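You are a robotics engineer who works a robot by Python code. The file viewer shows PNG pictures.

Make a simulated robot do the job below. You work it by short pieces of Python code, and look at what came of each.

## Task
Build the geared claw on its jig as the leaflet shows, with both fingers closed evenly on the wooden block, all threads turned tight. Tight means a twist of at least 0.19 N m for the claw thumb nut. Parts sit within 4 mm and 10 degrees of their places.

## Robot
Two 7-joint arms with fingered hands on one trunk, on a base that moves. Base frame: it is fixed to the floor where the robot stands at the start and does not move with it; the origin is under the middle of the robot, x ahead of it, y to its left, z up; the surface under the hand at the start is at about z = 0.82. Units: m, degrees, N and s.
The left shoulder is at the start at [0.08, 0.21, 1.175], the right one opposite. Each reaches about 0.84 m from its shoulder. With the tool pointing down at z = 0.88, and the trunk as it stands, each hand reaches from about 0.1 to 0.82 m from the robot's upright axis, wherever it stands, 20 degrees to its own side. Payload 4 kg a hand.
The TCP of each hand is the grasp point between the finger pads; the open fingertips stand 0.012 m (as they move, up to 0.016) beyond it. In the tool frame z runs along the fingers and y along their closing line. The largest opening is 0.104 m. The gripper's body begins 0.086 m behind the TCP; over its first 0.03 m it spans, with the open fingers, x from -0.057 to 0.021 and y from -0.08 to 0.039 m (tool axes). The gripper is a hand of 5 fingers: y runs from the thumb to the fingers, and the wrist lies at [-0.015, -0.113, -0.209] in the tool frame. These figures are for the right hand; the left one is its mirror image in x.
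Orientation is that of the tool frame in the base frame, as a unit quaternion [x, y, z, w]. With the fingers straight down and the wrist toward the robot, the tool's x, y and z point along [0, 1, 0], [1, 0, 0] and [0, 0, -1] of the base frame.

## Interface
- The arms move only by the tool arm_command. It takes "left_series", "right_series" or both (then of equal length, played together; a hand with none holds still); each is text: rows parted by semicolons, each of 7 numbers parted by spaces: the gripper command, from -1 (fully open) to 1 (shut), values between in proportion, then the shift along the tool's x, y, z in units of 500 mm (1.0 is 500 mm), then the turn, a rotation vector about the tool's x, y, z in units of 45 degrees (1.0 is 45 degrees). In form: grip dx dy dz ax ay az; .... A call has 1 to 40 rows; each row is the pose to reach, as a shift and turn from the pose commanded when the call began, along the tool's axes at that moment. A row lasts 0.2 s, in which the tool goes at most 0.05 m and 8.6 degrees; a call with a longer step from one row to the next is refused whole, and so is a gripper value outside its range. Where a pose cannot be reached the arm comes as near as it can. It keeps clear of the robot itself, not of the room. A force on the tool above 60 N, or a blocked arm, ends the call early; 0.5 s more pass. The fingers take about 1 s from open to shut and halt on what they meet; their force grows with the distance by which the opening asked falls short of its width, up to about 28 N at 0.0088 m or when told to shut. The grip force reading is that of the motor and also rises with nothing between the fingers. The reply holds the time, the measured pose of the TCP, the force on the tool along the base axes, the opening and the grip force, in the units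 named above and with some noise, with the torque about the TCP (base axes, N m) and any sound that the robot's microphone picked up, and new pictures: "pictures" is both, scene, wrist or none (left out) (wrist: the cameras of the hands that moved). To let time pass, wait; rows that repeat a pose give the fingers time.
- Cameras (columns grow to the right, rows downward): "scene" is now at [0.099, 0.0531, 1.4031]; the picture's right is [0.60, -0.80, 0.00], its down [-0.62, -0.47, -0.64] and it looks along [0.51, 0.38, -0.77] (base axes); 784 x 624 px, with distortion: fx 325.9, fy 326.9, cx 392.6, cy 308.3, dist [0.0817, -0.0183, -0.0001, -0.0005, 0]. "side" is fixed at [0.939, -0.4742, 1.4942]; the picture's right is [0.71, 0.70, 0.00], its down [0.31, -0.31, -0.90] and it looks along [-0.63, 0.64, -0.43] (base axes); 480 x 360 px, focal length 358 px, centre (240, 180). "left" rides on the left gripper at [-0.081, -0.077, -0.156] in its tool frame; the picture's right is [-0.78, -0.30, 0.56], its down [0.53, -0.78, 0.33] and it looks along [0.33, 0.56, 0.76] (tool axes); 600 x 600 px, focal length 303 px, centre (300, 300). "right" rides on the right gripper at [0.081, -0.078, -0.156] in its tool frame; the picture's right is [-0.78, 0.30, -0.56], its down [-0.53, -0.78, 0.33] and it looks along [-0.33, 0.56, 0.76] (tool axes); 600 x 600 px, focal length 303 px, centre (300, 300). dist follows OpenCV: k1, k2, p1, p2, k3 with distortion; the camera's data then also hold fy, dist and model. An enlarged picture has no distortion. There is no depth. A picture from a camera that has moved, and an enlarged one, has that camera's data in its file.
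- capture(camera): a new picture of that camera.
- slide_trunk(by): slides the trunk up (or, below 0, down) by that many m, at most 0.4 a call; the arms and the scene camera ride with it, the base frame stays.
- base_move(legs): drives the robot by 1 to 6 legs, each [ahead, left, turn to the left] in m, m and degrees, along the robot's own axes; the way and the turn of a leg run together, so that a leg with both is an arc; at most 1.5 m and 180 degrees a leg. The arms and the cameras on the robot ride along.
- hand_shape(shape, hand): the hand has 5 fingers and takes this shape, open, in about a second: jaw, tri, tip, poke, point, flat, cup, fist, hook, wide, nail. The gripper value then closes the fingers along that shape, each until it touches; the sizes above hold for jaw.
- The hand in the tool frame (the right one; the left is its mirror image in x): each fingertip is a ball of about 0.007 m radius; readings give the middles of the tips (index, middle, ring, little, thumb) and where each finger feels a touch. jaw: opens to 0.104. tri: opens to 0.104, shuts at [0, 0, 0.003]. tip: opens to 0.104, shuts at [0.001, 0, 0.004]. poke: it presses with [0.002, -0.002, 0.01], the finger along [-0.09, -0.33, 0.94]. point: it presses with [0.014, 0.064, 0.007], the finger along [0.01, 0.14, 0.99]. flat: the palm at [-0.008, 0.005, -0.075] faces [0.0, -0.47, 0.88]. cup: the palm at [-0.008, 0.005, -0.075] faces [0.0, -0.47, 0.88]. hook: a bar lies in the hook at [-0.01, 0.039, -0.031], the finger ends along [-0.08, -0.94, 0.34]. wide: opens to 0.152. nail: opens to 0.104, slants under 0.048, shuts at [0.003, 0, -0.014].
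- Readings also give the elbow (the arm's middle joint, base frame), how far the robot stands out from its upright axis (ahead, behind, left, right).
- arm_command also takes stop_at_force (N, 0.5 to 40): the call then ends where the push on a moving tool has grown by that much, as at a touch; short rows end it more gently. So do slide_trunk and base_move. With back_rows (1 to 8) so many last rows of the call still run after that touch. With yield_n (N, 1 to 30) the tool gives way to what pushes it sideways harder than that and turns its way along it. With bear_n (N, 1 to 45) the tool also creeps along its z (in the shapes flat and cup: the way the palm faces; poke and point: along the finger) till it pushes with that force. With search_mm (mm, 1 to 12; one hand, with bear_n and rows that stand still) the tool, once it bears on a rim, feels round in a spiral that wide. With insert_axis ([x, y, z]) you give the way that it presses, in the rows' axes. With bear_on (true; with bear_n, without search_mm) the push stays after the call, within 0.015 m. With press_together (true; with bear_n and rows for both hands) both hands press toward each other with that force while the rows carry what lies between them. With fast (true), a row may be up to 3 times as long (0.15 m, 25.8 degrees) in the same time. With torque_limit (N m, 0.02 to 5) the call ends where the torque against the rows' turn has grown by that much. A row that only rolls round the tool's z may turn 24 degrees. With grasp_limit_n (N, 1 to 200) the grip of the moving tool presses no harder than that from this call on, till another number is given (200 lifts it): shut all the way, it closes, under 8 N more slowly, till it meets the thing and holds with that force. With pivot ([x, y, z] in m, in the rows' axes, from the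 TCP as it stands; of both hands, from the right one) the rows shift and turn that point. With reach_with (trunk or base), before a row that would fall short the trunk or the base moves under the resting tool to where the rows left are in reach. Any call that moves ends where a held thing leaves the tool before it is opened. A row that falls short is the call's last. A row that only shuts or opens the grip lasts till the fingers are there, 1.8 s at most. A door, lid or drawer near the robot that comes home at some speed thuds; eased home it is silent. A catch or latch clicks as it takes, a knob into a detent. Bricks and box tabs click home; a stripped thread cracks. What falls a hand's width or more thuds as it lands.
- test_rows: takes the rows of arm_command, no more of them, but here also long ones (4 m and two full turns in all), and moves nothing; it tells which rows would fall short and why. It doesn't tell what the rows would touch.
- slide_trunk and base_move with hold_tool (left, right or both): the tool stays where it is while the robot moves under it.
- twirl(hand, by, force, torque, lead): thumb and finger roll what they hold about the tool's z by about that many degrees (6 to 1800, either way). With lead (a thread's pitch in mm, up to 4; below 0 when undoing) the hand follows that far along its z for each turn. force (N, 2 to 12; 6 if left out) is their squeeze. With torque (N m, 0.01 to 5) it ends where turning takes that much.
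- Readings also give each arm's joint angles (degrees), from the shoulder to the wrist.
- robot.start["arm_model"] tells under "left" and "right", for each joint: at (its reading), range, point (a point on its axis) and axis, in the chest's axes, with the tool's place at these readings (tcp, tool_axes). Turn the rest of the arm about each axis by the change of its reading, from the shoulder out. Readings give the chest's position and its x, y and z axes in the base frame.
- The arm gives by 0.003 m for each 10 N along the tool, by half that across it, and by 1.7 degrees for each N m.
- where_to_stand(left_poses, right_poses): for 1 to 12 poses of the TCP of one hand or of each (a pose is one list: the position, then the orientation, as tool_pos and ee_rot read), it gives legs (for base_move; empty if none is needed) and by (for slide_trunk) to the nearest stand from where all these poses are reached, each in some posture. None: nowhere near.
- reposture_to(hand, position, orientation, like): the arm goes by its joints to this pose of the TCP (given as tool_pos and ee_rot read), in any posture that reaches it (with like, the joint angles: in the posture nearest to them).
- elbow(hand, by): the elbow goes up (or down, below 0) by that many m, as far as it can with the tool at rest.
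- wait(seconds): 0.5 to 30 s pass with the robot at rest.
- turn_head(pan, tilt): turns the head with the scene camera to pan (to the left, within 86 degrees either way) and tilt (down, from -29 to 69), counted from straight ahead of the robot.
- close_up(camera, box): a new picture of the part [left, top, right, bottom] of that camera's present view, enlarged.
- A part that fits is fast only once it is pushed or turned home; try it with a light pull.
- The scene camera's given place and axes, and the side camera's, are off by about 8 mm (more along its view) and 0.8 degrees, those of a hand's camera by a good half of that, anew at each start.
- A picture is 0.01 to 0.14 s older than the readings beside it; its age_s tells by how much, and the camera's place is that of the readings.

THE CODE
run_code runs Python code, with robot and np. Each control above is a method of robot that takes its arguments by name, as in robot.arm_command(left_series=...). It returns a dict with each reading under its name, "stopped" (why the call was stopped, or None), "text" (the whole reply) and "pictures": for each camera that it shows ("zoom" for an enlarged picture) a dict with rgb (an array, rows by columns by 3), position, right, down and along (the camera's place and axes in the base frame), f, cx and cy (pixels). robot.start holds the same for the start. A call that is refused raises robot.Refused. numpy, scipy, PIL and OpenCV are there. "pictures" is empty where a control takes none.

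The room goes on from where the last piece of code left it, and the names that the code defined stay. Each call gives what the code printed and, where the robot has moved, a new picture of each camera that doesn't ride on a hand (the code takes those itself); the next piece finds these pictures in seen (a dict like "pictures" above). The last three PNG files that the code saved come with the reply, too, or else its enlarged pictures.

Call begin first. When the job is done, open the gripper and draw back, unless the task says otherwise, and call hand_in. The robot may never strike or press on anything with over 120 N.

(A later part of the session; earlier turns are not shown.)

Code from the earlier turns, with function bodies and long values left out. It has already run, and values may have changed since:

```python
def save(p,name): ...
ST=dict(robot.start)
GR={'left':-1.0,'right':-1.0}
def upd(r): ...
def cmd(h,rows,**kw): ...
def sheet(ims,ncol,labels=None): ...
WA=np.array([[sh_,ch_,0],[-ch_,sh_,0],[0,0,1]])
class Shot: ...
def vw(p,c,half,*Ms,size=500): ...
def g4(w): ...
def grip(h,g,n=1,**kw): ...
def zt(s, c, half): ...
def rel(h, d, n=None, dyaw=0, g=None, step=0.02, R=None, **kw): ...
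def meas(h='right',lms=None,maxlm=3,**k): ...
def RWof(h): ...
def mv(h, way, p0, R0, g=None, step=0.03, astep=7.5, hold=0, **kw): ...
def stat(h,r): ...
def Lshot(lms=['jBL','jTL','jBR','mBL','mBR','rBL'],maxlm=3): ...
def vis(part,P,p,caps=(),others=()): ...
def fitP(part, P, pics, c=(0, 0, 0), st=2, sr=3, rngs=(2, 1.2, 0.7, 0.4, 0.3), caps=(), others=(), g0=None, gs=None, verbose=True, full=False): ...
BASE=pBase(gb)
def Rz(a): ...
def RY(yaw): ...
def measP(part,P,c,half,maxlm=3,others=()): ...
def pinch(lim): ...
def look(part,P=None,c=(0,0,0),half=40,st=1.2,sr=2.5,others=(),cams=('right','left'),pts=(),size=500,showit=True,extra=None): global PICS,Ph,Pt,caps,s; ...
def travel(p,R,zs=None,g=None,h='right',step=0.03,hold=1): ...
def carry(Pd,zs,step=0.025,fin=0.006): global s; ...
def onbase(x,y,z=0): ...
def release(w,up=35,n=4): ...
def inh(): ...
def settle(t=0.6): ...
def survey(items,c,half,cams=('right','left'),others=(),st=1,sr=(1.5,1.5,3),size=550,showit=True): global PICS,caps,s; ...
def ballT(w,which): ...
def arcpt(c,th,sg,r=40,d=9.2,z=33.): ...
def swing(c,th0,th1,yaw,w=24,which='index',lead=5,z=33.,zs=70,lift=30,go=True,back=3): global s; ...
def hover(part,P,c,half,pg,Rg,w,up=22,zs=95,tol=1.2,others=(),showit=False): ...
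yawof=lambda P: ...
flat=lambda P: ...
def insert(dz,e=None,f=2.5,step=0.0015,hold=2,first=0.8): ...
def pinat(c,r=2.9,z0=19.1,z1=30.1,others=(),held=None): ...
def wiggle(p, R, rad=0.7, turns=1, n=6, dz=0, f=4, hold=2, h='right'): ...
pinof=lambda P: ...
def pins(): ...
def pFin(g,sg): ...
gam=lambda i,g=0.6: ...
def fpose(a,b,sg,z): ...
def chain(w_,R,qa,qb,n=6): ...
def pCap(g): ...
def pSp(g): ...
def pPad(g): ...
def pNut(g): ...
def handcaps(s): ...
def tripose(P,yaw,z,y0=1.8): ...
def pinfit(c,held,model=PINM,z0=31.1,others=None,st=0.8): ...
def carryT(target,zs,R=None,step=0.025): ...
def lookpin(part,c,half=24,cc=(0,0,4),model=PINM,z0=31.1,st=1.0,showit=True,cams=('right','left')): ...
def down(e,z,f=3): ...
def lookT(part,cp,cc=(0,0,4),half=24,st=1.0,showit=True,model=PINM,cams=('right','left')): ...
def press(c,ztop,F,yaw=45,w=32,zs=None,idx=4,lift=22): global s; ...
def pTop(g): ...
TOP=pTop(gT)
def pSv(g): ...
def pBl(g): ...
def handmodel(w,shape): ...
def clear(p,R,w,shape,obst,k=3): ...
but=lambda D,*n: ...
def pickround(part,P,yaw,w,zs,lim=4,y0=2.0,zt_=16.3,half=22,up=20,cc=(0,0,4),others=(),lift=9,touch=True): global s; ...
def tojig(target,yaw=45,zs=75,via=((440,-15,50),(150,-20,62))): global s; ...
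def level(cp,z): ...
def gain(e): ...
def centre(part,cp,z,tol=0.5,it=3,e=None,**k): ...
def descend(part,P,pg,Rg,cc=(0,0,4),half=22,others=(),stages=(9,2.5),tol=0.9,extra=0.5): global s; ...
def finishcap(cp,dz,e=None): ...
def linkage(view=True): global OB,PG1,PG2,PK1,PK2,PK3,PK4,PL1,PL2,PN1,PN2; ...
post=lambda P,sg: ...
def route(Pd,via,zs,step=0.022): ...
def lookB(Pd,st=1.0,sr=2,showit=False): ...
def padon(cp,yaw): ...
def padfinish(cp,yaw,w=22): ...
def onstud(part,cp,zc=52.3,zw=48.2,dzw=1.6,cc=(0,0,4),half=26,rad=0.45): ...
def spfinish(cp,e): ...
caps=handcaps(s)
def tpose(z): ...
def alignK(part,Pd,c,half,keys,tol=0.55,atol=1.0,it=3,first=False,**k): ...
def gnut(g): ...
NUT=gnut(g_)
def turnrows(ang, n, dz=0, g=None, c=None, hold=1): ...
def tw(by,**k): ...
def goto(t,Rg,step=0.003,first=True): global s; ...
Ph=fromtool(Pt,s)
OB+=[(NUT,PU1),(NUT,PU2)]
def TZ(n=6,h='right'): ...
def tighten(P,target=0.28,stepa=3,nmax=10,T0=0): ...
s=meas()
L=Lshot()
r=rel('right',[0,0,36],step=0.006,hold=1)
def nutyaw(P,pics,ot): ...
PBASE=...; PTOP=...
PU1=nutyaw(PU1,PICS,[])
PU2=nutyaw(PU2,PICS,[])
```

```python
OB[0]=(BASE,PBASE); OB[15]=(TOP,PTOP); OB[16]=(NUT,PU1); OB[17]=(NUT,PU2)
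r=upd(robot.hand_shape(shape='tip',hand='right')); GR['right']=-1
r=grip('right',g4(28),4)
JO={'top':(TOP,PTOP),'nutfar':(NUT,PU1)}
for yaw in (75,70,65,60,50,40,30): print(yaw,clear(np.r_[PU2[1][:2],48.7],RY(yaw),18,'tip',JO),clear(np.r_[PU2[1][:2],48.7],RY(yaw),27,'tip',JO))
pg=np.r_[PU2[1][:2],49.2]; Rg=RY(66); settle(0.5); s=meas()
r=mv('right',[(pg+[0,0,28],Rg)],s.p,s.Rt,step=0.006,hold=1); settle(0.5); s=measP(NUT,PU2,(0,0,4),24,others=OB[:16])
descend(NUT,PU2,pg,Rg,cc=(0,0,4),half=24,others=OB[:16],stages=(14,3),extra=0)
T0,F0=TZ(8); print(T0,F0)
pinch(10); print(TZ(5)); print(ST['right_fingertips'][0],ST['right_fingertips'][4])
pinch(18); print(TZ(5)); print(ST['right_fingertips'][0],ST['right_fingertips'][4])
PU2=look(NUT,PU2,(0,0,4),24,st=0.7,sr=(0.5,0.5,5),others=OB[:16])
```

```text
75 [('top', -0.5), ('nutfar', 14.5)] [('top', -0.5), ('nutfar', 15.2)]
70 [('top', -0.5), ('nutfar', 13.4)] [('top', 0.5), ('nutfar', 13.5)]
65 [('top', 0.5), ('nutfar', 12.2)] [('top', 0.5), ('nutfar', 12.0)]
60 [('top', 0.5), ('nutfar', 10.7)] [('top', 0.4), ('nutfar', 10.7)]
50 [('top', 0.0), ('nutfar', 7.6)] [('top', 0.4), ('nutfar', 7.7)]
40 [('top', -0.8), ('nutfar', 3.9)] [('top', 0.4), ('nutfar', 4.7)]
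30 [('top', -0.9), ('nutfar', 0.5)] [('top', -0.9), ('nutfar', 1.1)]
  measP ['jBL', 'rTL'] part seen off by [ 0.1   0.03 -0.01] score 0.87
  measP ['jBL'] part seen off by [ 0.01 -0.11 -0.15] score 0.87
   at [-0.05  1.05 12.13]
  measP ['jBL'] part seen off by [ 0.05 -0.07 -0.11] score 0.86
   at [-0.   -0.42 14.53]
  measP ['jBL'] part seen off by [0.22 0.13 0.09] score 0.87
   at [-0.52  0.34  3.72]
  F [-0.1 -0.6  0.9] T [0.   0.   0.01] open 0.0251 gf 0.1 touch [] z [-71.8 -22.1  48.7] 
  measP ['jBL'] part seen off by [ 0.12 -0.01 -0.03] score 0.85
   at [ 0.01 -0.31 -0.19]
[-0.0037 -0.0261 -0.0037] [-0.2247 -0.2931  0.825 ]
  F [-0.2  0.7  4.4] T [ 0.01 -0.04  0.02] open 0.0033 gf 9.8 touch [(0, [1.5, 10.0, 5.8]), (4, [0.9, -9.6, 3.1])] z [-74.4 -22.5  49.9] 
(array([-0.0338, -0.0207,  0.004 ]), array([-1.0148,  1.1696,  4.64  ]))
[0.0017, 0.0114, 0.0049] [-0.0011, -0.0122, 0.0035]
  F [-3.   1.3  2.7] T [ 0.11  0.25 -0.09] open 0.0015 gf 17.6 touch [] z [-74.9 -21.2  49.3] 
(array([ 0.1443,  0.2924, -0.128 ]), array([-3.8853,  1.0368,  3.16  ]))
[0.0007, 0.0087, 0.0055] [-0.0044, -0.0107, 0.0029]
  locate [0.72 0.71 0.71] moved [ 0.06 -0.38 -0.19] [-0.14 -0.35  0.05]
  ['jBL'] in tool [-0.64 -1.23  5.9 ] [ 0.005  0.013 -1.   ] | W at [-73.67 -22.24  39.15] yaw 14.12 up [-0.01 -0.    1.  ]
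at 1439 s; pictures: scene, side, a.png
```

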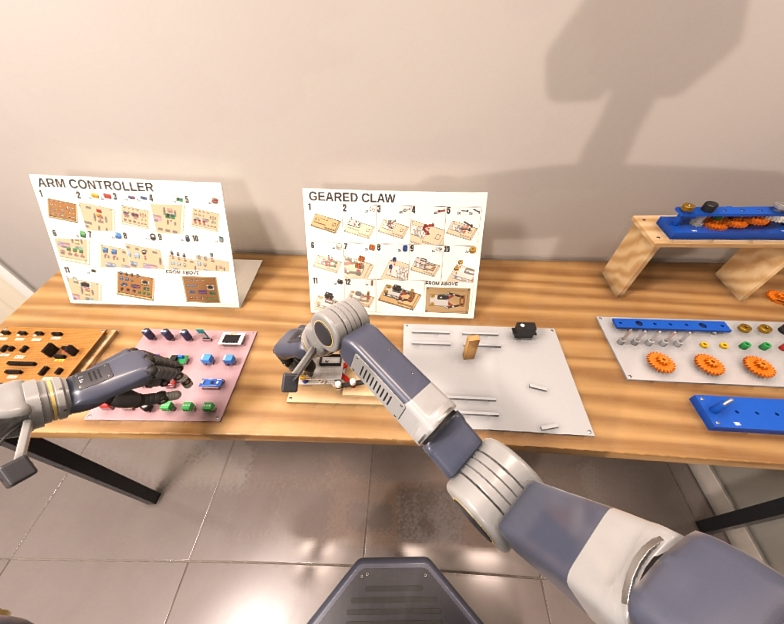

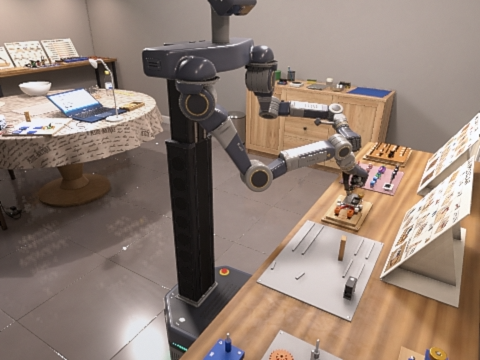

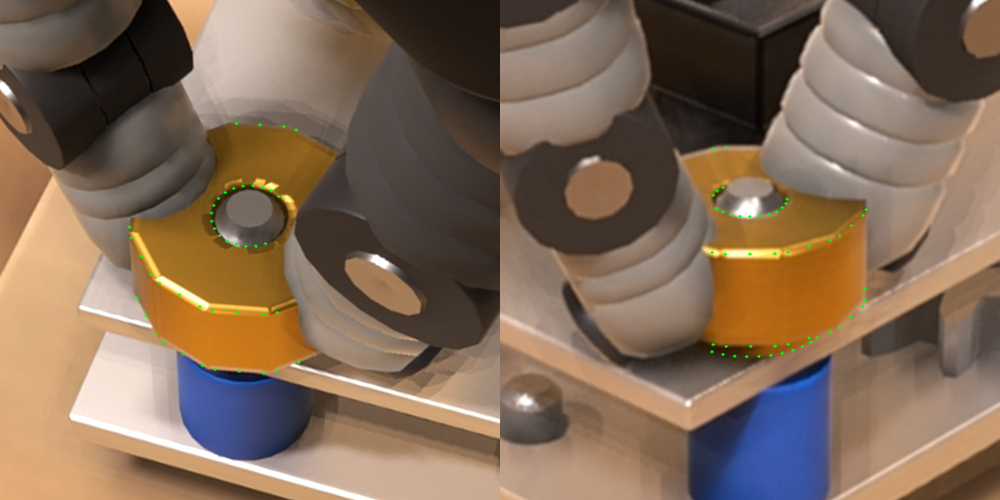

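```python
r=grip('right',1,2,grasp_limit_n=6)
for w in (14,26): r=grip('right',g4(w),3); stat('right',r)
settle(0.5); s=meas(); print(s.p,s.yaw)
pg=np.r_[-73.75,-21.9,50.4]; Rg=RY(75)
r=mv('right',[(pg+[0,0,4],Rg),(pg,Rg)],s.p,s.Rt,step=0.002,astep=4,hold=2); settle(0.5); s=meas(); print(s.p-pg)
T0,F0=TZ(8); print(T0,F0)
pinch(9); print(TZ(5)); print(ST['right_fingertips'][0],ST['right_fingertips'][4])
s=meas(); caps=handcaps(s); PICS=[zt(s,PU2[1],22)]; PU2=nutyaw(PU2,PICS,[]); print(s.p)
save(vw(PICS[0],PU2[1]+[0,0,4],20,vis(NUT,PU2,PICS[0],caps)),'a.png')
```

```text
F [0.2 0.2 0.2] T [-0.   -0.01  0.03] open 0.0157 gf 5.9 touch [(0, [-0.8, 9.4, 2.7]), (4, [1.3, -11.2, 3.5])] z [-74.1 -20.7  49.9] 
  F [ 0.2  0.1 -0.4] T [-0.02  0.    0.02] open 0.0281 gf 0.2 touch [] z [-75.4 -20.8  50.4] 
[-75.6965 -21.9063  50.4049] 65.82603688747527
[ 2.0338  0.0426 -1.2082]
[-0.0088  0.0008 -0.005 ] [ 0.0826 -0.0841 -0.125 ]
  F [ 0.2 -0.2  0.2] T [ 0.01 -0.01  0.  ] open 0.0176 gf 8.8 touch [(0, [-0.2, 12.4, 2.3]), (4, [0.1, -6.4, 3.0])] z [-71.1 -21.7  49.5] 
(array([0.0076, 0.0146, 0.02  ]), array([ 0.1079, -0.6636,  0.08  ]))
[-0.0002, 0.0179, 0.0025] [-0.0002, -0.0104, 0.0033]
  nut [-74.62 -22.02  39.34] yaw mod 30: 7.9 [0.8  0.72 0.66 0.62 0.62 0.54]
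[-71.7278 -21.8958  48.9183]
at 1457 s; pictures: scene, side, a.png
```

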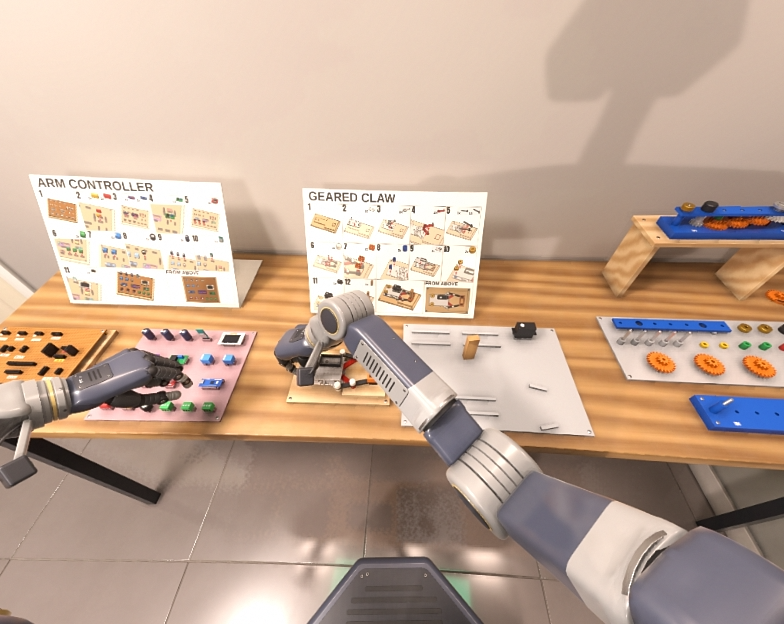

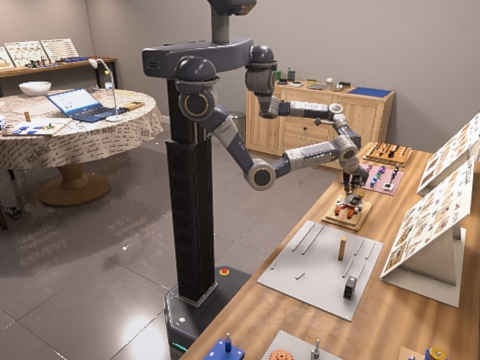

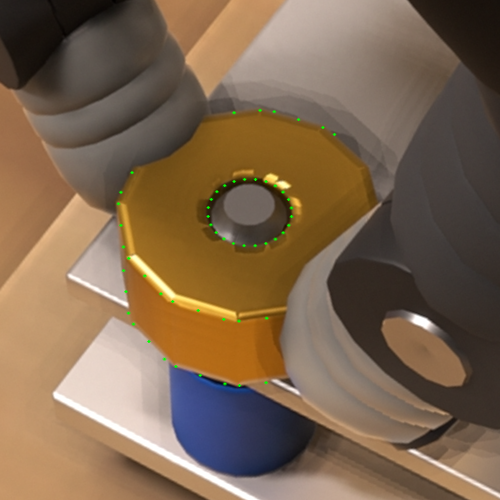

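```python
def nyaw(P):
    global s,caps,PICS
    s=meas(); caps=handcaps(s); PICS=[zt(s,P[1],22)]; best=[]
    for a in (-10,-5,0,4):
        Q=fitP(NUT,(Rz(a+np.degrees(np.arctan2(P[0][1,0],P[0][0,0]))),P[1]),PICS,(0,0,4),(0.6,0.6,0.2),(0.3,0.3,4),(1.2,0.8,0.5,0.35),caps,[],verbose=False,full=True); best.append((Q[2],Q[0]))
    best.sort(key=lambda t:-t[0]); return best[0][1],best[0][0]
def tighten(P,target=0.26,stepa=4,nmax=10,T0=0,dmax=6.5):
    global Ph
    for i in range(nmax):
        r=cmd('right',turnrows(-stepa,2,0,c=P[1],hold=1)); T,F=TZ(4); P,sc=nyaw(P); ft=np.array(ST['right_fingertips'])*1000
        print('  yaw %.1f'%s.yaw,'Tz %.3f'%(T[2]-T0),'F',F.round(1),'gf',ST['right_grasp_force'],'nut',P[1].round(1),'%.1f (%.2f)'%(np.degrees(np.arctan2(P[0][1,0],P[0][0,0])),sc),'in tool',(s.Rt.T@(P[1]-s.p)).round(1),'tips',ft[0],ft[1] if ST['right_shape']!='tip' else '',ft[4],r['stopped'] or '',*[f'{k}={v}' for k,v in r.items() if 'sound' in k or 'heard' in k])
        if T[2]-T0>=target or np.linalg.norm(F)>7 or abs(ft[4][0])>dmax or P[1][2]>40.5: break
    save(vw(PICS[0],P[1]+[0,0,4],20,vis(NUT,P,PICS[0],caps)),'a.png')
    return P
PU2=tighten(PU2,nmax=7)
```

```text
yaw 71.1 Tz 0.042 F [-0.3 -0.5  0.3] gf 9.2 nut [-74.7 -21.9  39.3] 9.3 (0.85) in tool [0.8 2.8 9.4] tips [-0.3 17.9  3.8]  [ -0.9 -11.2   2.2] 
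  yaw 67.2 Tz 0.098 F [-1.  -1.7 -0.4] gf 9.0 nut [-74.6 -21.8  39.3] 12.5 (0.84) in tool [0.9 2.6 9.9] tips [-0.1 16.3  3.8]  [ -1.4 -10.5   3.4] 
  yaw 63.3 Tz 0.073 F [ 0.2 -0.8  0.4] gf 8.7 nut [-74.5 -22.   39.3] 11.4 (0.84) in tool [1.1 2.7 9.5] tips [-0.5 14.8  3.7]  [ 1.5 -8.4  2.2] 
  yaw 59.4 Tz -0.005 F [-2.  -4.6  0.1] gf 8.6 nut [-73.7 -21.1  39.4] 11.1 (0.68) in tool [-2.4  2.6  9.8] tips [ 0.9 13.1  2.6]  [ 3.2 -6.5  2.6] 
  yaw 55.2 Tz 0.007 F [-1.1 -4.8  0. ] gf 8.7 nut [-73.9 -21.   39.4] 6.5 (0.86) in tool [-3.   2.7  9.3] tips [ 1.4 12.3  2.5]  [ 3. -8.  2.] 
  yaw 51.1 Tz 0.022 F [-1.5 -5.  -0. ] gf 9.1 nut [-73.7 -20.4  39.4] 6.4 (0.87) in tool [-3.4  2.4  9.7] tips [ 1.5 12.8  2.3]  [ 3. -8.  2.] 
  yaw 47.3 Tz 0.030 F [-2.1 -4.8 -0.1] gf 8.6 nut [-73.8 -20.8  39.4] 10.4 (0.86) in tool [-3.7  2.8  9.3] tips [ 1.5 12.8  2.3]  [ 1.9 -7.1  2.6]
at 1472 s; pictures: scene, side, a.png
```

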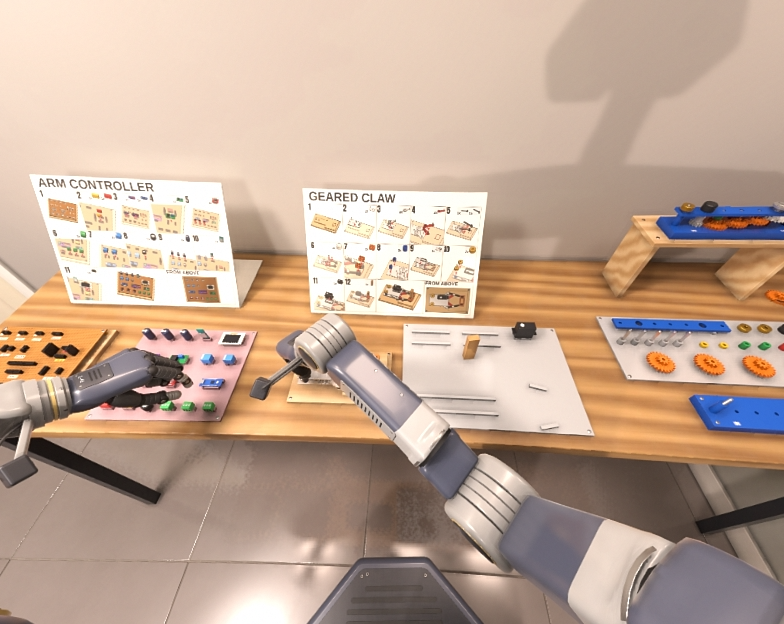

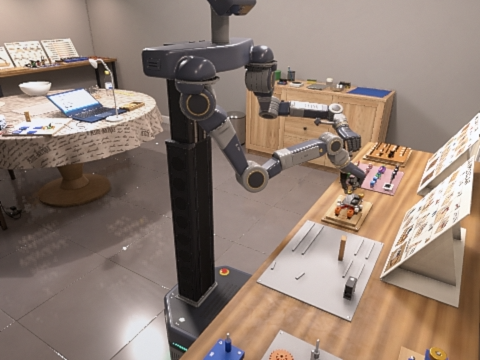

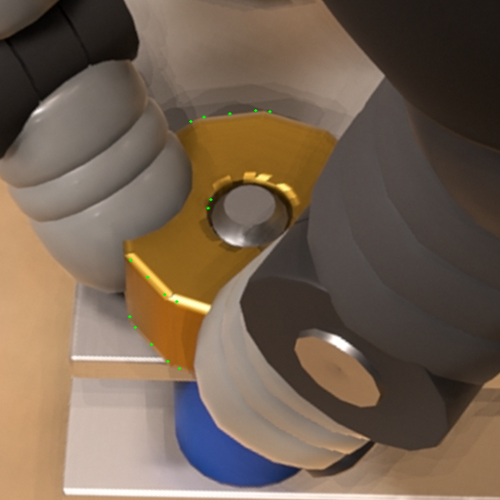

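```python
r=grip('right',1,1,grasp_limit_n=5)
for w in (14,26): r=grip('right',g4(w),3); stat('right',r)
r=rel('right',[0,0,34],step=0.006,hold=1)
r=upd(robot.hand_shape(shape='tri',hand='right')); GR['right']=-1
r=grip('right',g4(25),4); settle(0.5); s=meas()
r=mv('right',[(np.r_[PU2[1][:2],82],RY(78))],s.p,s.Rt,step=0.006,hold=1); settle(0.5)
for sp,lim in ((4,0.06),(8,0.06),(8,0.1)):
    n=24//sp
    r=cmd('right',[[GR['right'],0,0,0,0,0,sp*k/45] for k in list(range(1,n+1))+[n]],torque_limit=lim); print(sp,lim,r['stopped'],yawof('right') if 0 else '')
    s=meas(); r=mv('right',[(np.r_[PU2[1][:2],82],RY(78))],s.p,s.Rt,step=0.006,hold=1); settle(0.5)
PTOP,PBASE=survey([(TOP,PTOP,(-40,0,2)),(BASE,PBASE,(-40,0,0))],(-55,0,34),50,others=OB[1:15]+[(NUT,PU1),(NUT,PU2)],st=(0.8,0.8,0.4),sr=(0.5,0.5,2),size=600)
PU1=nutyaw(PU1,PICS,[]); PU2=nutyaw((PU2[0],np.r_[-74.2,-21.9,39.4]),PICS,[])
```

```text
F [-0.6 -1.   0.1] T [ 0.02 -0.   -0.01] open 0.0139 gf 0.1 touch [(0, [-1.7, 12.2, 3.0]), (4, [0.1, -5.8, 2.2])] z [-75.  -27.1  50. ] 
  F [-0.1 -0.2 -0. ] T [0.02 0.03 0.01] open 0.0276 gf 0.1 touch [] z [-74.7 -27.   49.6] 
4 0.06 None 
8 0.06 None 
8 0.1 None 
  locate [0.48 0.48 0.48] moved [ 0.1  -0.03 -0.04] [ 0.2   0.08 -0.04]
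    at [-0.33  0.19 33.87] yaw -0.32 up [ 0.001 -0.015  1.   ]
  locate [0.63 0.63 0.63] moved [-0.02  0.04 -0.1 ] [0.   0.28 0.07]
    at [ 0.44  0.12 19.1 ] yaw -0.13 up [0.    0.003 1.   ]
  nut [-73.7   22.2   39.54] yaw mod 30: 13.7 [0.82 0.82 0.77 0.76 0.66 0.57]
  nut [-73.77 -21.79  39.39] yaw mod 30: 8.7 [0.73 0.72 0.72 0.68 0.64 0.62]
at 1492 s; pictures: scene, side, a.png
```

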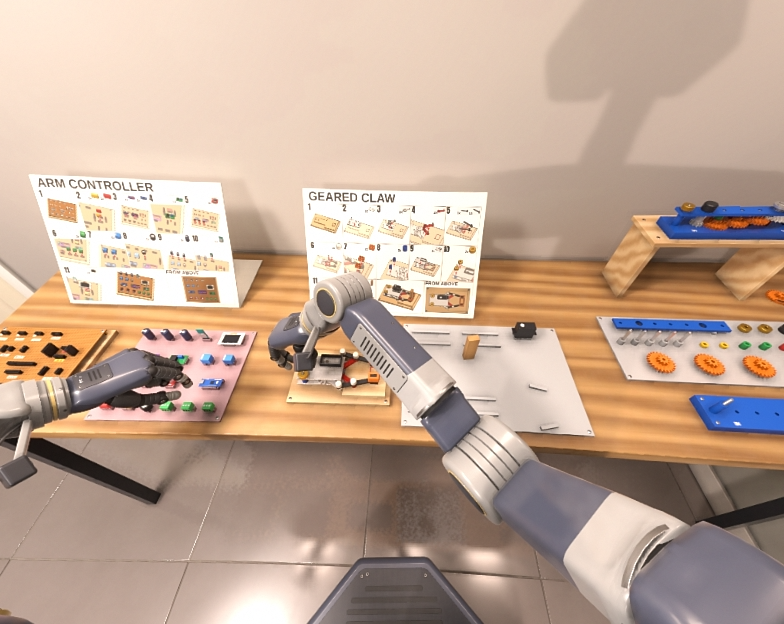

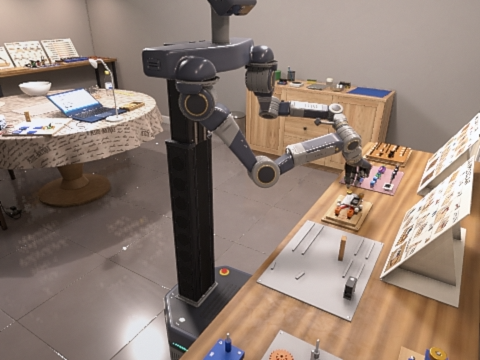

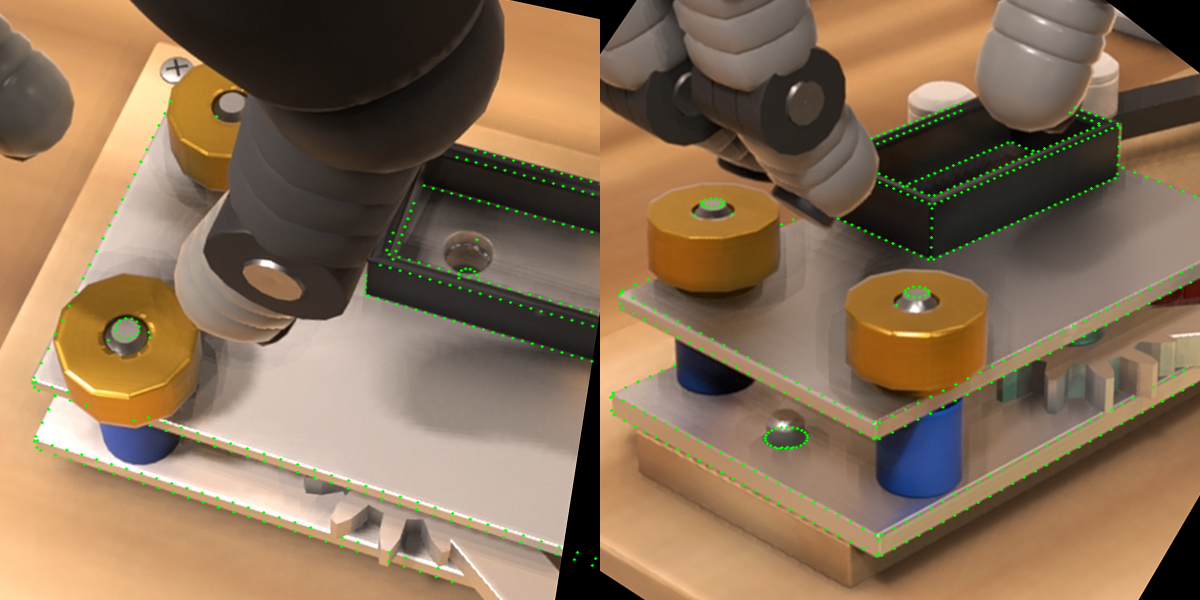

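```python
OB[0]=(BASE,PBASE); OB[15]=(TOP,PTOP); OB[16]=(NUT,PU1); OB[17]=(NUT,PU2)
def tips(): 
    f=np.array(ST['right_fingertips'])*1000; return f[[0,1,4]].round(1).tolist()
def wring(F,ang,sp,lim,w=24):
    r=grip('right',1,1,grasp_limit_n=F); stat('right',r); print('   tips',tips())
    n=int(round(ang/sp))
    r=cmd('right',[[1,0,0,0,0,0,sp*k/45] for k in range(1,n+1)],torque_limit=lim); stat('right',r); print('   tips',tips(),'yaw',round(float(np.degrees(np.arctan2(-RWof('right')[0,1],RWof('right')[1,1]))),1)); r1=r
    r=grip('right',g4(w),4); stat('right',r); return r1
pg,Rg=tripose(PU2,78,50.5,0.5); s=measP(NUT,PU2,(0,0,4),24,others=OB[:16])
descend(NUT,PU2,pg,Rg,cc=(0,0,4),half=24,others=OB[:16],stages=(14,3),extra=0)
r=wring(12,24,8,0.22)
settle(0.5); s=meas(); caps=handcaps(s); L=Lshot(); PICS=[zt(s,PU2[1],24),zt(L,PU2[1],24)]; PU2=nutyaw(PU2,PICS,[]); print(s.p,s.yaw)
save(sheet([vw(p_,PU2[1]+[0,0,2],22,vis(NUT,PU2,p_,caps)) for p_ in PICS],2),'a.png')
```

```text
measP ['jBL'] part seen off by [ 0.01 -0.05 -0.03] score 0.87
  measP ['jBL'] part seen off by [0.13 0.09 0.02] score 0.89
   at [-0.57 -0.54 14.75]
  measP ['jBL'] part seen off by [0.11 0.06 0.05] score 0.86
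   at [-0.14 -0.41  3.13]
  F [ 0.3 -0.2  0.3] T [-0.02  0.03 -0.03] open 0.0259 gf 0.1 touch [] z [-71.7 -20.4  48.8] 
  measP ['jBL'] part seen off by [-0.01 -0.17 -0.15] score 0.86
   at [-0.63  0.74 -2.36]
  F [0.3 0.  0.7] T [ 0.23  0.31 -0.05] open 0.0047 gf 12.3 touch [] z [-72.6 -21.3  49.4] 
   tips [[9.0, 9.2, 4.0], [-8.9, 7.8, 3.8], [0.7, -11.1, 2.4]]
  F [4.6 0.9 3.3] T [ 0.08 -0.03  0.06] open 0.0015 gf 12.6 touch [(0, [11.1, 10.5, 4.2]), (1, [-6.6, 0.9, 5.5]), (4, [-1.5, -5.9, 2.4])] z [-71.3 -20.3  50.2] 
   tips [[11.4, 9.8, 4.8], [-9.9, -1.3, 0.3], [-2.7, -7.4, 2.4]] yaw 54.3
  F [0.6 0.3 0.3] T [0.02 0.04 0.02] open 0.0258 gf 0.0 touch [] z [-69.9 -19.5  50.4] 
  nut [-74.9  -21.95  39.6 ] yaw mod 30: 28.4 [0.78 0.77 0.69 0.63 0.61 0.55]
[-70.418  -20.7472  50.8944] 54.40650026232162
at 1504 s; pictures: scene, side, a.png
```

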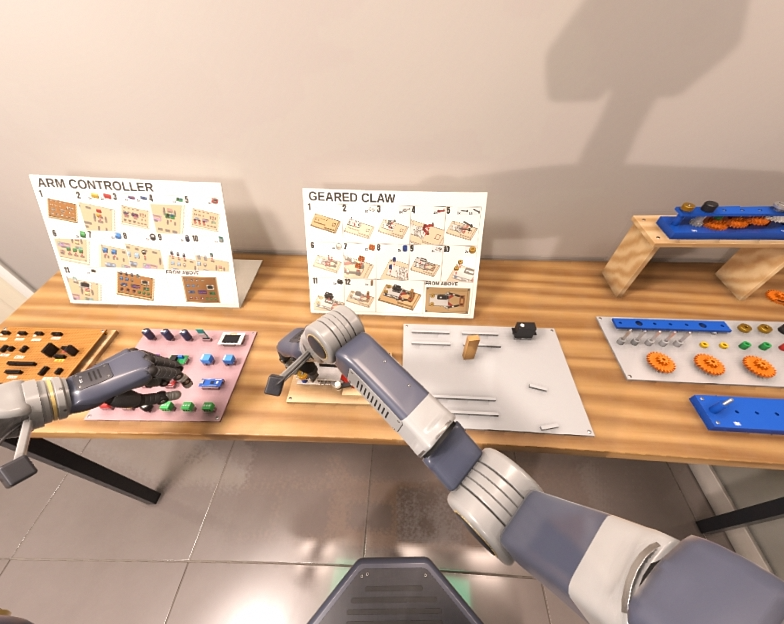

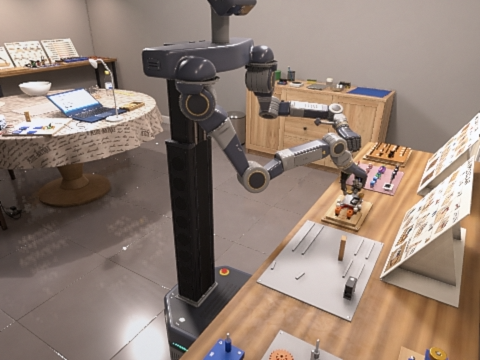

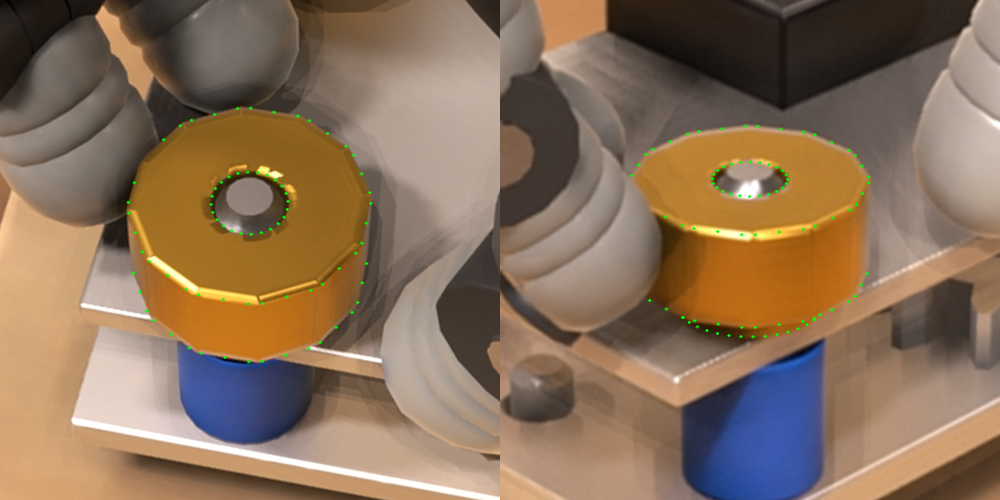

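```python
def recentre(P,yaw,z,y0=0.5,x0=0,up=16,tol=0.6):
    global s
    R=RY(yaw); pg=np.r_[(P[1]-R@np.array([x0,y0,0]))[:2],z]
    r=mv('right',[(s.p+[0,0,up],s.Rt),(pg+[0,0,up],R)],s.p,s.Rt,step=0.005,hold=1); settle(0.5); s=measP(NUT,P,(0,0,4),24,others=OB[:16])
    for dz in (7,3.5):
        r=mv('right',[(np.r_[s.p[:2]-gain(s.p-pg),pg[2]+dz],R)],s.p,s.Rt,step=0.002,hold=1,stop_at_force=2.5); settle(0.5); s=measP(NUT,P,(0,0,4),24,others=OB[:16])
    r=mv('right',[(np.r_[s.p[:2]-0.6*gain(s.p-pg),pg[2]+0.3],R)],s.p,s.Rt,step=0.0008,hold=2,stop_at_force=2); settle(0.5); s=measP(NUT,P,(0,0,4),24,others=OB[:16]); print('   at',(s.p-pg).round(2))
recentre(PU2,78,51.0)
ims=[]
for F in (4,6,8,10,12,14):
    r=grip('right',1,2,grasp_limit_n=F); stat('right',r); print('   tips',tips())
    if F in(6,10,14):
        s=meas(); L=Lshot(); ims+=[vw(zt(s,PU2[1],24),PU2[1]+[0,0,2],22,size=450),vw(zt(L,PU2[1],24),PU2[1]+[0,0,2],22,size=450)]
print(TZ(4)); print(tips(),ST.get('right_touch'))
r=grip('right',g4(25),4); stat('right',r)
save(sheet(ims[::2]+ims[1::2],3),'a.png')
```

```text
measP ['jBL'] part seen off by [ 0.2  -0.02 -0.09] score 0.84
  measP ['jBL'] part seen off by [ 0.14 -0.17 -0.24] score 0.81
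  measP ['jBL'] part seen off by [ 0.03 -0.13 -0.16] score 0.81
  measP ['jBL'] part seen off by [ 0.25 -0.05 -0.17] score 0.87
   at [-0.01 -0.2   0.45]
  F [-0.7 -0.1  0.7] T [0.01 0.02 0.01] open 0.0145 gf 3.4 touch [(0, [6.7, 7.6, 3.3]), (1, [-5.7, 8.9, 4.2]), (4, [-1.4, -8.9, 3.2])] z [-74.6 -22.7  51.4] 
   tips [[9.0, 12.2, 4.5], [-9.2, 14.6, 3.8], [-0.3, -16.6, 3.2]]
  F [-0.7 -0.6  1.1] T [0.   0.   0.01] open 0.0127 gf 5.6 touch [(0, [5.9, 7.7, 5.6]), (1, [-5.7, 9.1, 3.3]), (4, [-0.8, -8.8, 3.5])] z [-74.5 -22.7  51.6] 
   tips [[9.0, 12.7, 5.8], [-7.3, 13.8, 4.0], [0.1, -15.3, 2.7]]
  F [-1.2 -0.7  1.2] T [-0.02  0.   -0.01] open 0.0133 gf 8.6 touch [(0, [6.0, 8.1, 4.2]), (1, [-7.2, 9.2, 2.8]), (4, [-1.3, -8.1, 3.1])] z [-74.4 -22.7  51.4] 
   tips [[8.4, 12.4, 3.4], [-9.6, 14.5, 2.5], [0.1, -15.3, 2.7]]
  F [-0.9 -1.   0.9] T [-0.04 -0.02 -0.01] open 0.013 gf 10.7 touch [(0, [5.6, 6.5, 4.3]), (1, [-5.5, 9.8, 3.4]), (4, [-0.8, -8.7, 2.6])] z [-74.4 -22.7  51.3] 
   tips [[9.5, 11.3, 4.2], [-9.2, 13.8, 4.2], [0.1, -15.3, 2.7]]
  F [-0.6 -0.8  0.7] T [-0.01  0.03 -0.01] open 0.0129 gf 12.2 touch [(0, [5.7, 7.4, 4.5]), (1, [-6.8, 9.4, 3.2]), (4, [-1.2, -9.1, 3.6])] z [-74.5 -22.7  51.3] 
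   tips [[9.5, 11.3, 4.2], [-8.3, 13.9, 3.2], [-0.5, -14.6, 1.9]]
  F [-0.7 -1.3  0.4] T [-0.04  0.02  0.01] open 0.013 gf 13.6 touch [(0, [6.0, 7.1, 3.6]), (1, [-6.9, 9.3, 2.8]), (4, [-1.2, -8.3, 3.1])] z [-73.3 -20.9  50.2] 
   tips [[9.5, 11.3, 4.2], [-7.7, 14.3, 2.2], [-0.2, -15.2, 2.7]]
(array([-0.0068,  0.0145, -0.0225]), array([ 0.061 , -0.7089,  0.275 ]))
[[9.5, 11.3, 4.2], [-9.4, 12.9, 2.7], [-0.4, -13.7, 3.1]] [[0.006, 0.0082, 0.0039], [-0.0072, 0.0095, 0.0029], None, None, [-0.0014, -0.0091, 0.0032]]
  F [-0.1 -0.3  0.3] T [-0.01  0.04  0.  ] open 0.025 gf 0.1 touch [] z [-73.3 -20.7  50.2]
at 1519 s; pictures: scene, side, a.png
```

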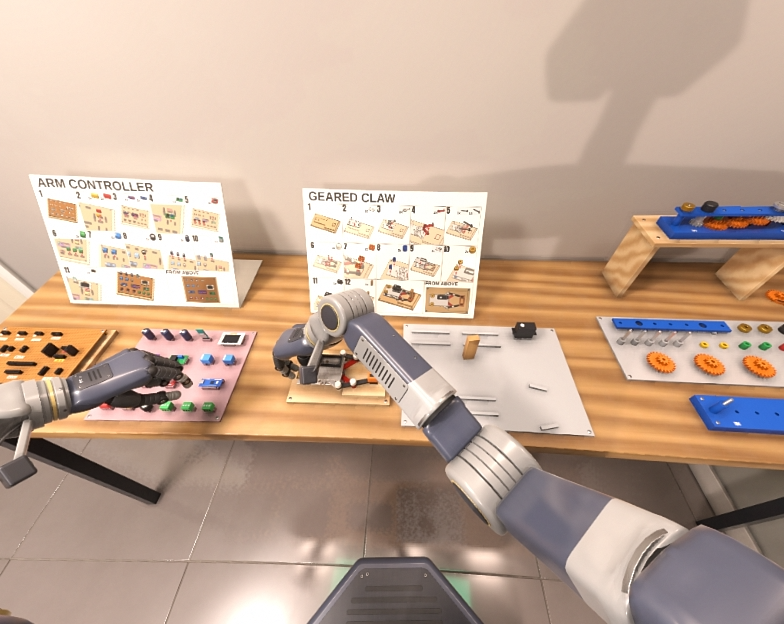

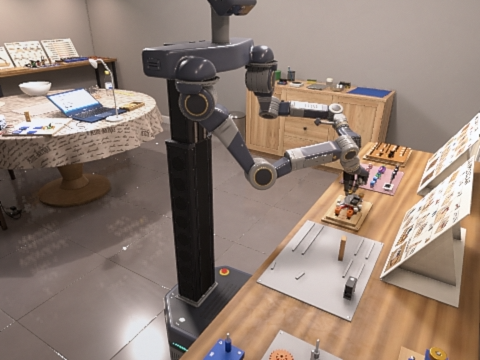

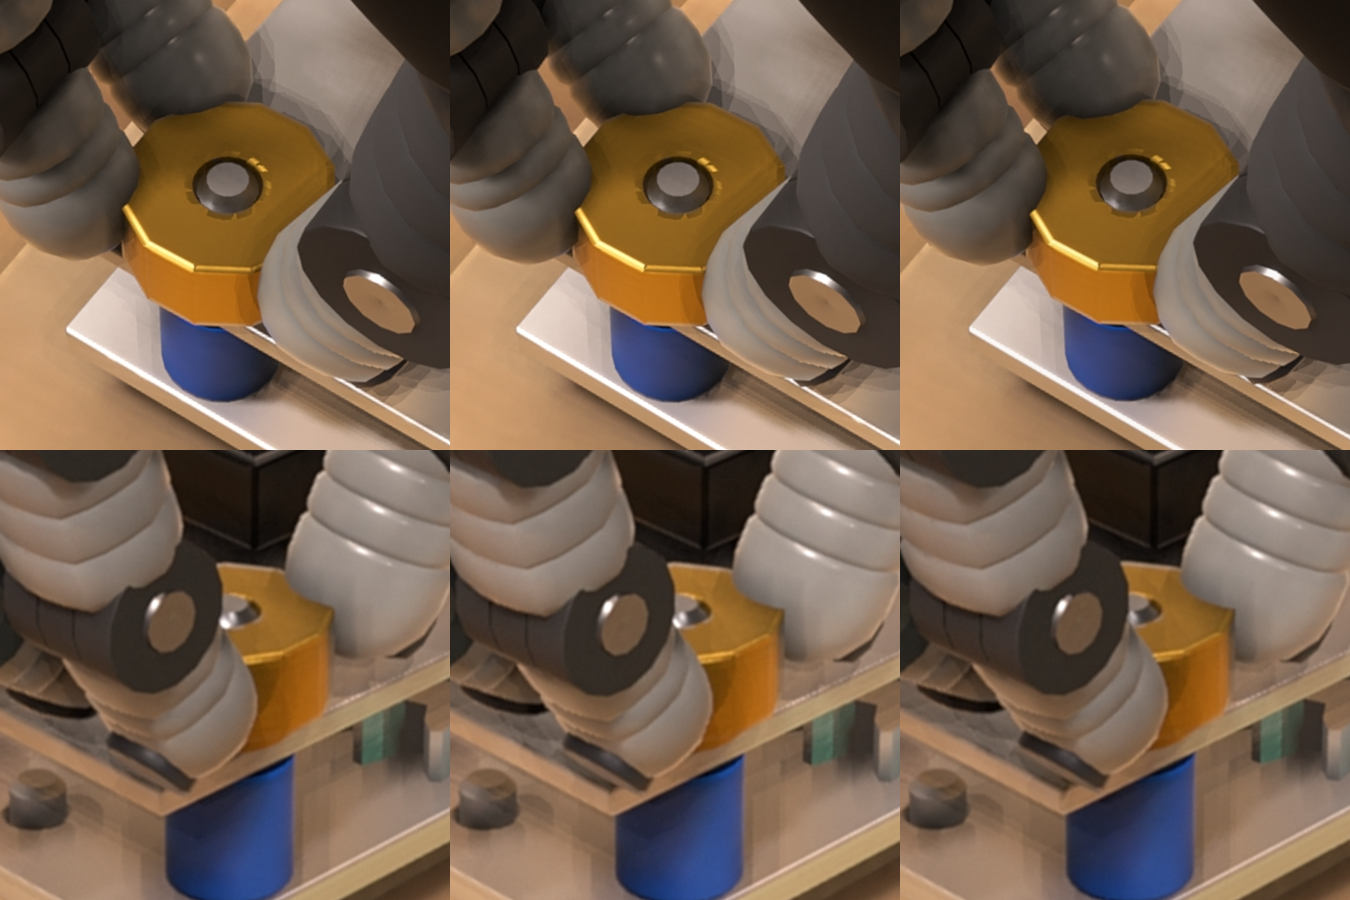

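```python
def ramp(Fs):
    for F in Fs:
        r=grip('right',1,2,grasp_limit_n=F)
    stat('right',r); print('   tips',tips())
def twist(target=0.27,stepa=3,nmax=9,nT=3,omin=0.0095,T0=-0.005):
    tot=0; mx=0
    for i in range(nmax):
        r=cmd('right',[[1,0,0,0,0,0,stepa/45]]); tot+=stepa; t1=(np.array(r['right_ft_torque'])@WA)[2]
        T,F=TZ(nT); mx=max(mx,T[2]-T0)
        print('  turned',tot,'Tz %.2f %.3f'%(t1-T0,T[2]-T0),'Txy',T[:2].round(2),'F',F.round(1),'open',ST['right_opening'],'gf',ST['right_grasp_force'],tips(),'touch',sum(1 for t in (ST.get('right_touch') or []) if t),r['stopped'] or '',*[f'{k}={v}' for k,v in r.items() if 'sound' in k or 'heard' in k])
        if T[2]-T0>=target or np.linalg.norm(F)>8 or ST['right_opening']<omin: break
    return mx
def seenut(P):
    global s,caps,PICS
    settle(0.5); s=meas(); caps=handcaps(s); L=Lshot(); PICS=[zt(s,P[1],24),zt(L,P[1],24)]; P=nutyaw(P,PICS,[]); print(s.p.round(2),round(s.yaw,1))
    save(sheet([vw(p_,P[1]+[0,0,2],22,vis(NUT,P,p_,caps)) for p_ in PICS],2),'a.png'); return P
PU2=seenut(PU2)
ramp((4,6,9,12,15,18,20))
if ST['right_opening']>0.0105: twist()
r=grip('right',1,1,grasp_limit_n=6); r=grip('right',g4(25),4); stat('right',r); PU2=seenut(PU2)
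```

```text
nut [-74.33 -21.72  39.38] yaw mod 30: 29.9 [0.75 0.73 0.73 0.71 0.69 0.62]
[-74.15 -22.52  51.43] 78.2
  F [ 0.7 -0.6  0.1] T [-0.01  0.02 -0.01] open 0.0119 gf 13.9 touch [(0, [6.1, 6.8, 4.5]), (1, [-7.5, 7.8, 3.9]), (4, [-1.6, -10.2, 3.6])] z [-73.3 -21.   50.2] 
   tips [[8.6, 11.2, 4.2], [-8.6, 13.5, 3.0], [0.4, -15.2, 2.8]]
  turned 3 Tz 0.01 -0.015 Txy [0.01 0.03] F [ 0.2 -1.1 -0.2] open 0.0125 gf 14.0 [[8.6, 11.2, 4.2], [-9.0, 12.6, 2.2], [-1.3, -14.2, 3.2]] touch 3 
  turned 6 Tz -0.01 -0.005 Txy [-0.01  0.  ] F [ 1.2  1.2 -0.2] open 0.0108 gf 20.5 [[10.1, 10.3, 4.4], [-9.4, 11.4, 3.0], [-0.7, -13.8, 2.4]] touch 3 
  turned 9 Tz 0.07 0.008 Txy [0.01 0.01] F [ 3.2  0.5 -0.3] open 0.0106 gf 20.0 [[9.7, 10.3, 4.1], [-9.4, 11.4, 3.0], [0.2, -13.8, 2.0]] touch 3 
  turned 12 Tz 0.01 0.042 Txy [-0.02  0.01] F [ 0.7 -0.8  0.1] open 0.0109 gf 19.9 [[9.1, 10.3, 4.0], [-9.8, 12.0, 3.2], [-0.4, -13.9, 1.7]] touch 3 
  turned 15 Tz 0.12 0.105 Txy [-0.02  0.01] F [ 0.1 -1.6  0.5] open 0.0108 gf 20.4 [[9.1, 10.3, 4.0], [-9.8, 13.4, 3.2], [-1.0, -13.8, 3.1]] touch 3 
  turned 18 Tz 0.11 0.125 Txy [-0.    0.01] F [-0.2 -0.6 -0.6] open 0.0105 gf 20.3 [[9.1, 10.3, 4.0], [-9.8, 13.4, 3.2], [-0.6, -13.6, 2.4]] touch 3 
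  turned 21 Tz 0.20 0.192 Txy [-0.    0.01] F [ 0.5 -3.3  0.2] open 0.0102 gf 20.4 [[9.1, 10.3, 4.0], [-9.8, 13.4, 3.2], [-1.1, -13.7, 2.3]] touch 3 
  turned 24 Tz 0.18 0.205 Txy [0.   0.01] F [ 0.8 -2.5  0.8] open 0.0105 gf 19.5 [[8.6, 9.2, 3.8], [-10.2, 12.8, 3.5], [-1.6, -13.0, 1.9]] touch 3 
  turned 27 Tz 0.03 0.005 Txy [0.01 0.01] F [-5.4  2.8 -1.1] open 0.0001 gf 20.4 [[6.7, -1.9, 1.5], [-8.9, 1.1, 1.6], [14.4, 7.1, -4.7]] touch 1 
  F [-0.6 -0.6  0.3] T [-0.01 -0.02  0.02] open 0.0247 gf 0.1 touch [(4, [0.3, -15.6, 7.4])] z [-80.9 -17.3  56.2]  heard=pop
  nut [-74.85 -21.88  39.5 ] yaw mod 30: 28.3 [0.76 0.76 0.75 0.74 0.63 0.6 ]
[-80.93 -19.47  56.15] 51.1
at 1546 s; pictures: scene, side, a.png
```

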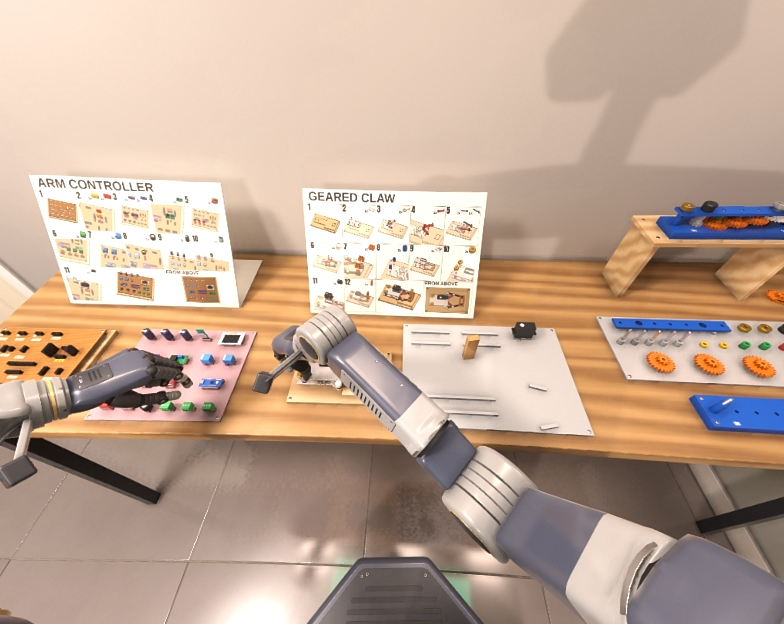

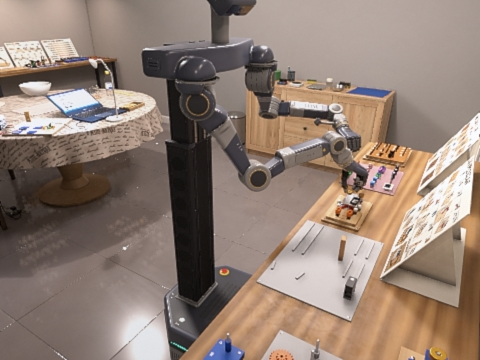

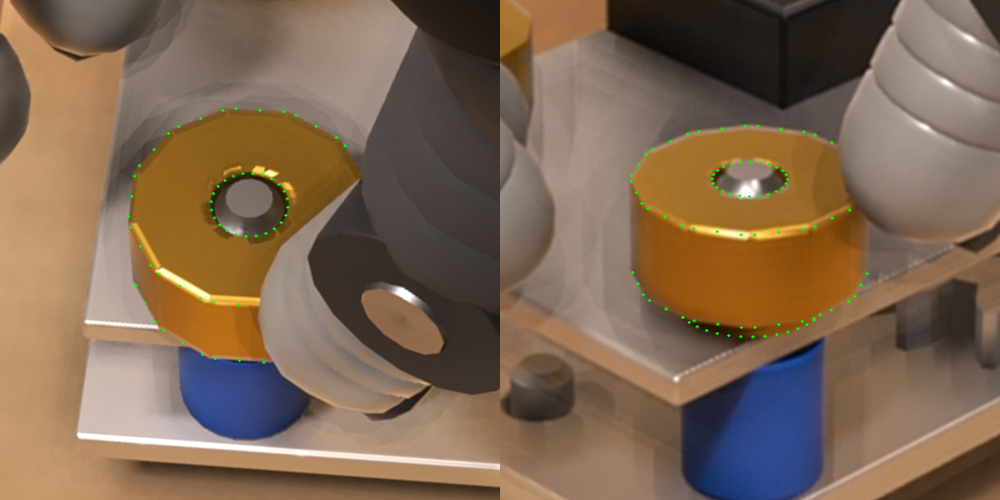

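```python
r=rel('right',[0,0,40],step=0.008,hold=1); stat('right',r)
travel([-20,-30,125],RY(20)); settle(0.6)
s=meas(); L=Lshot(); S=Shot('scene',maxlm=3,verbose=False,near=[0,0,30]); caps=handcaps(s)
PICS=[zt(s,[0,0,30],100),zt(L,[0,0,30],100),zt(S,[0,0,30],100)]
save(sheet([vw(p_,[0,0,30],98,size=900) for p_ in PICS[:2]],2),'a.png'); save(vw(PICS[2],[0,0,30],98,size=900),'b.png')
```

```text
F [-0.2 -0.1  0.6] T [-0.01  0.   -0.01] open 0.0246 gf 0.0 touch [] z [-77.8 -20.5  93.9]  heard=snap
right t=1549 W [-20.1 -30.9 123.1] yaw 19.9 z [-0.004  0.001 -1.   ] F [-0.5  1.  -0.2] T [-0.01  0.01  0.04] open 0.0246 gf 0.1 | stop: None
at 1550 s; pictures: scene, side, a.png, b.png
```

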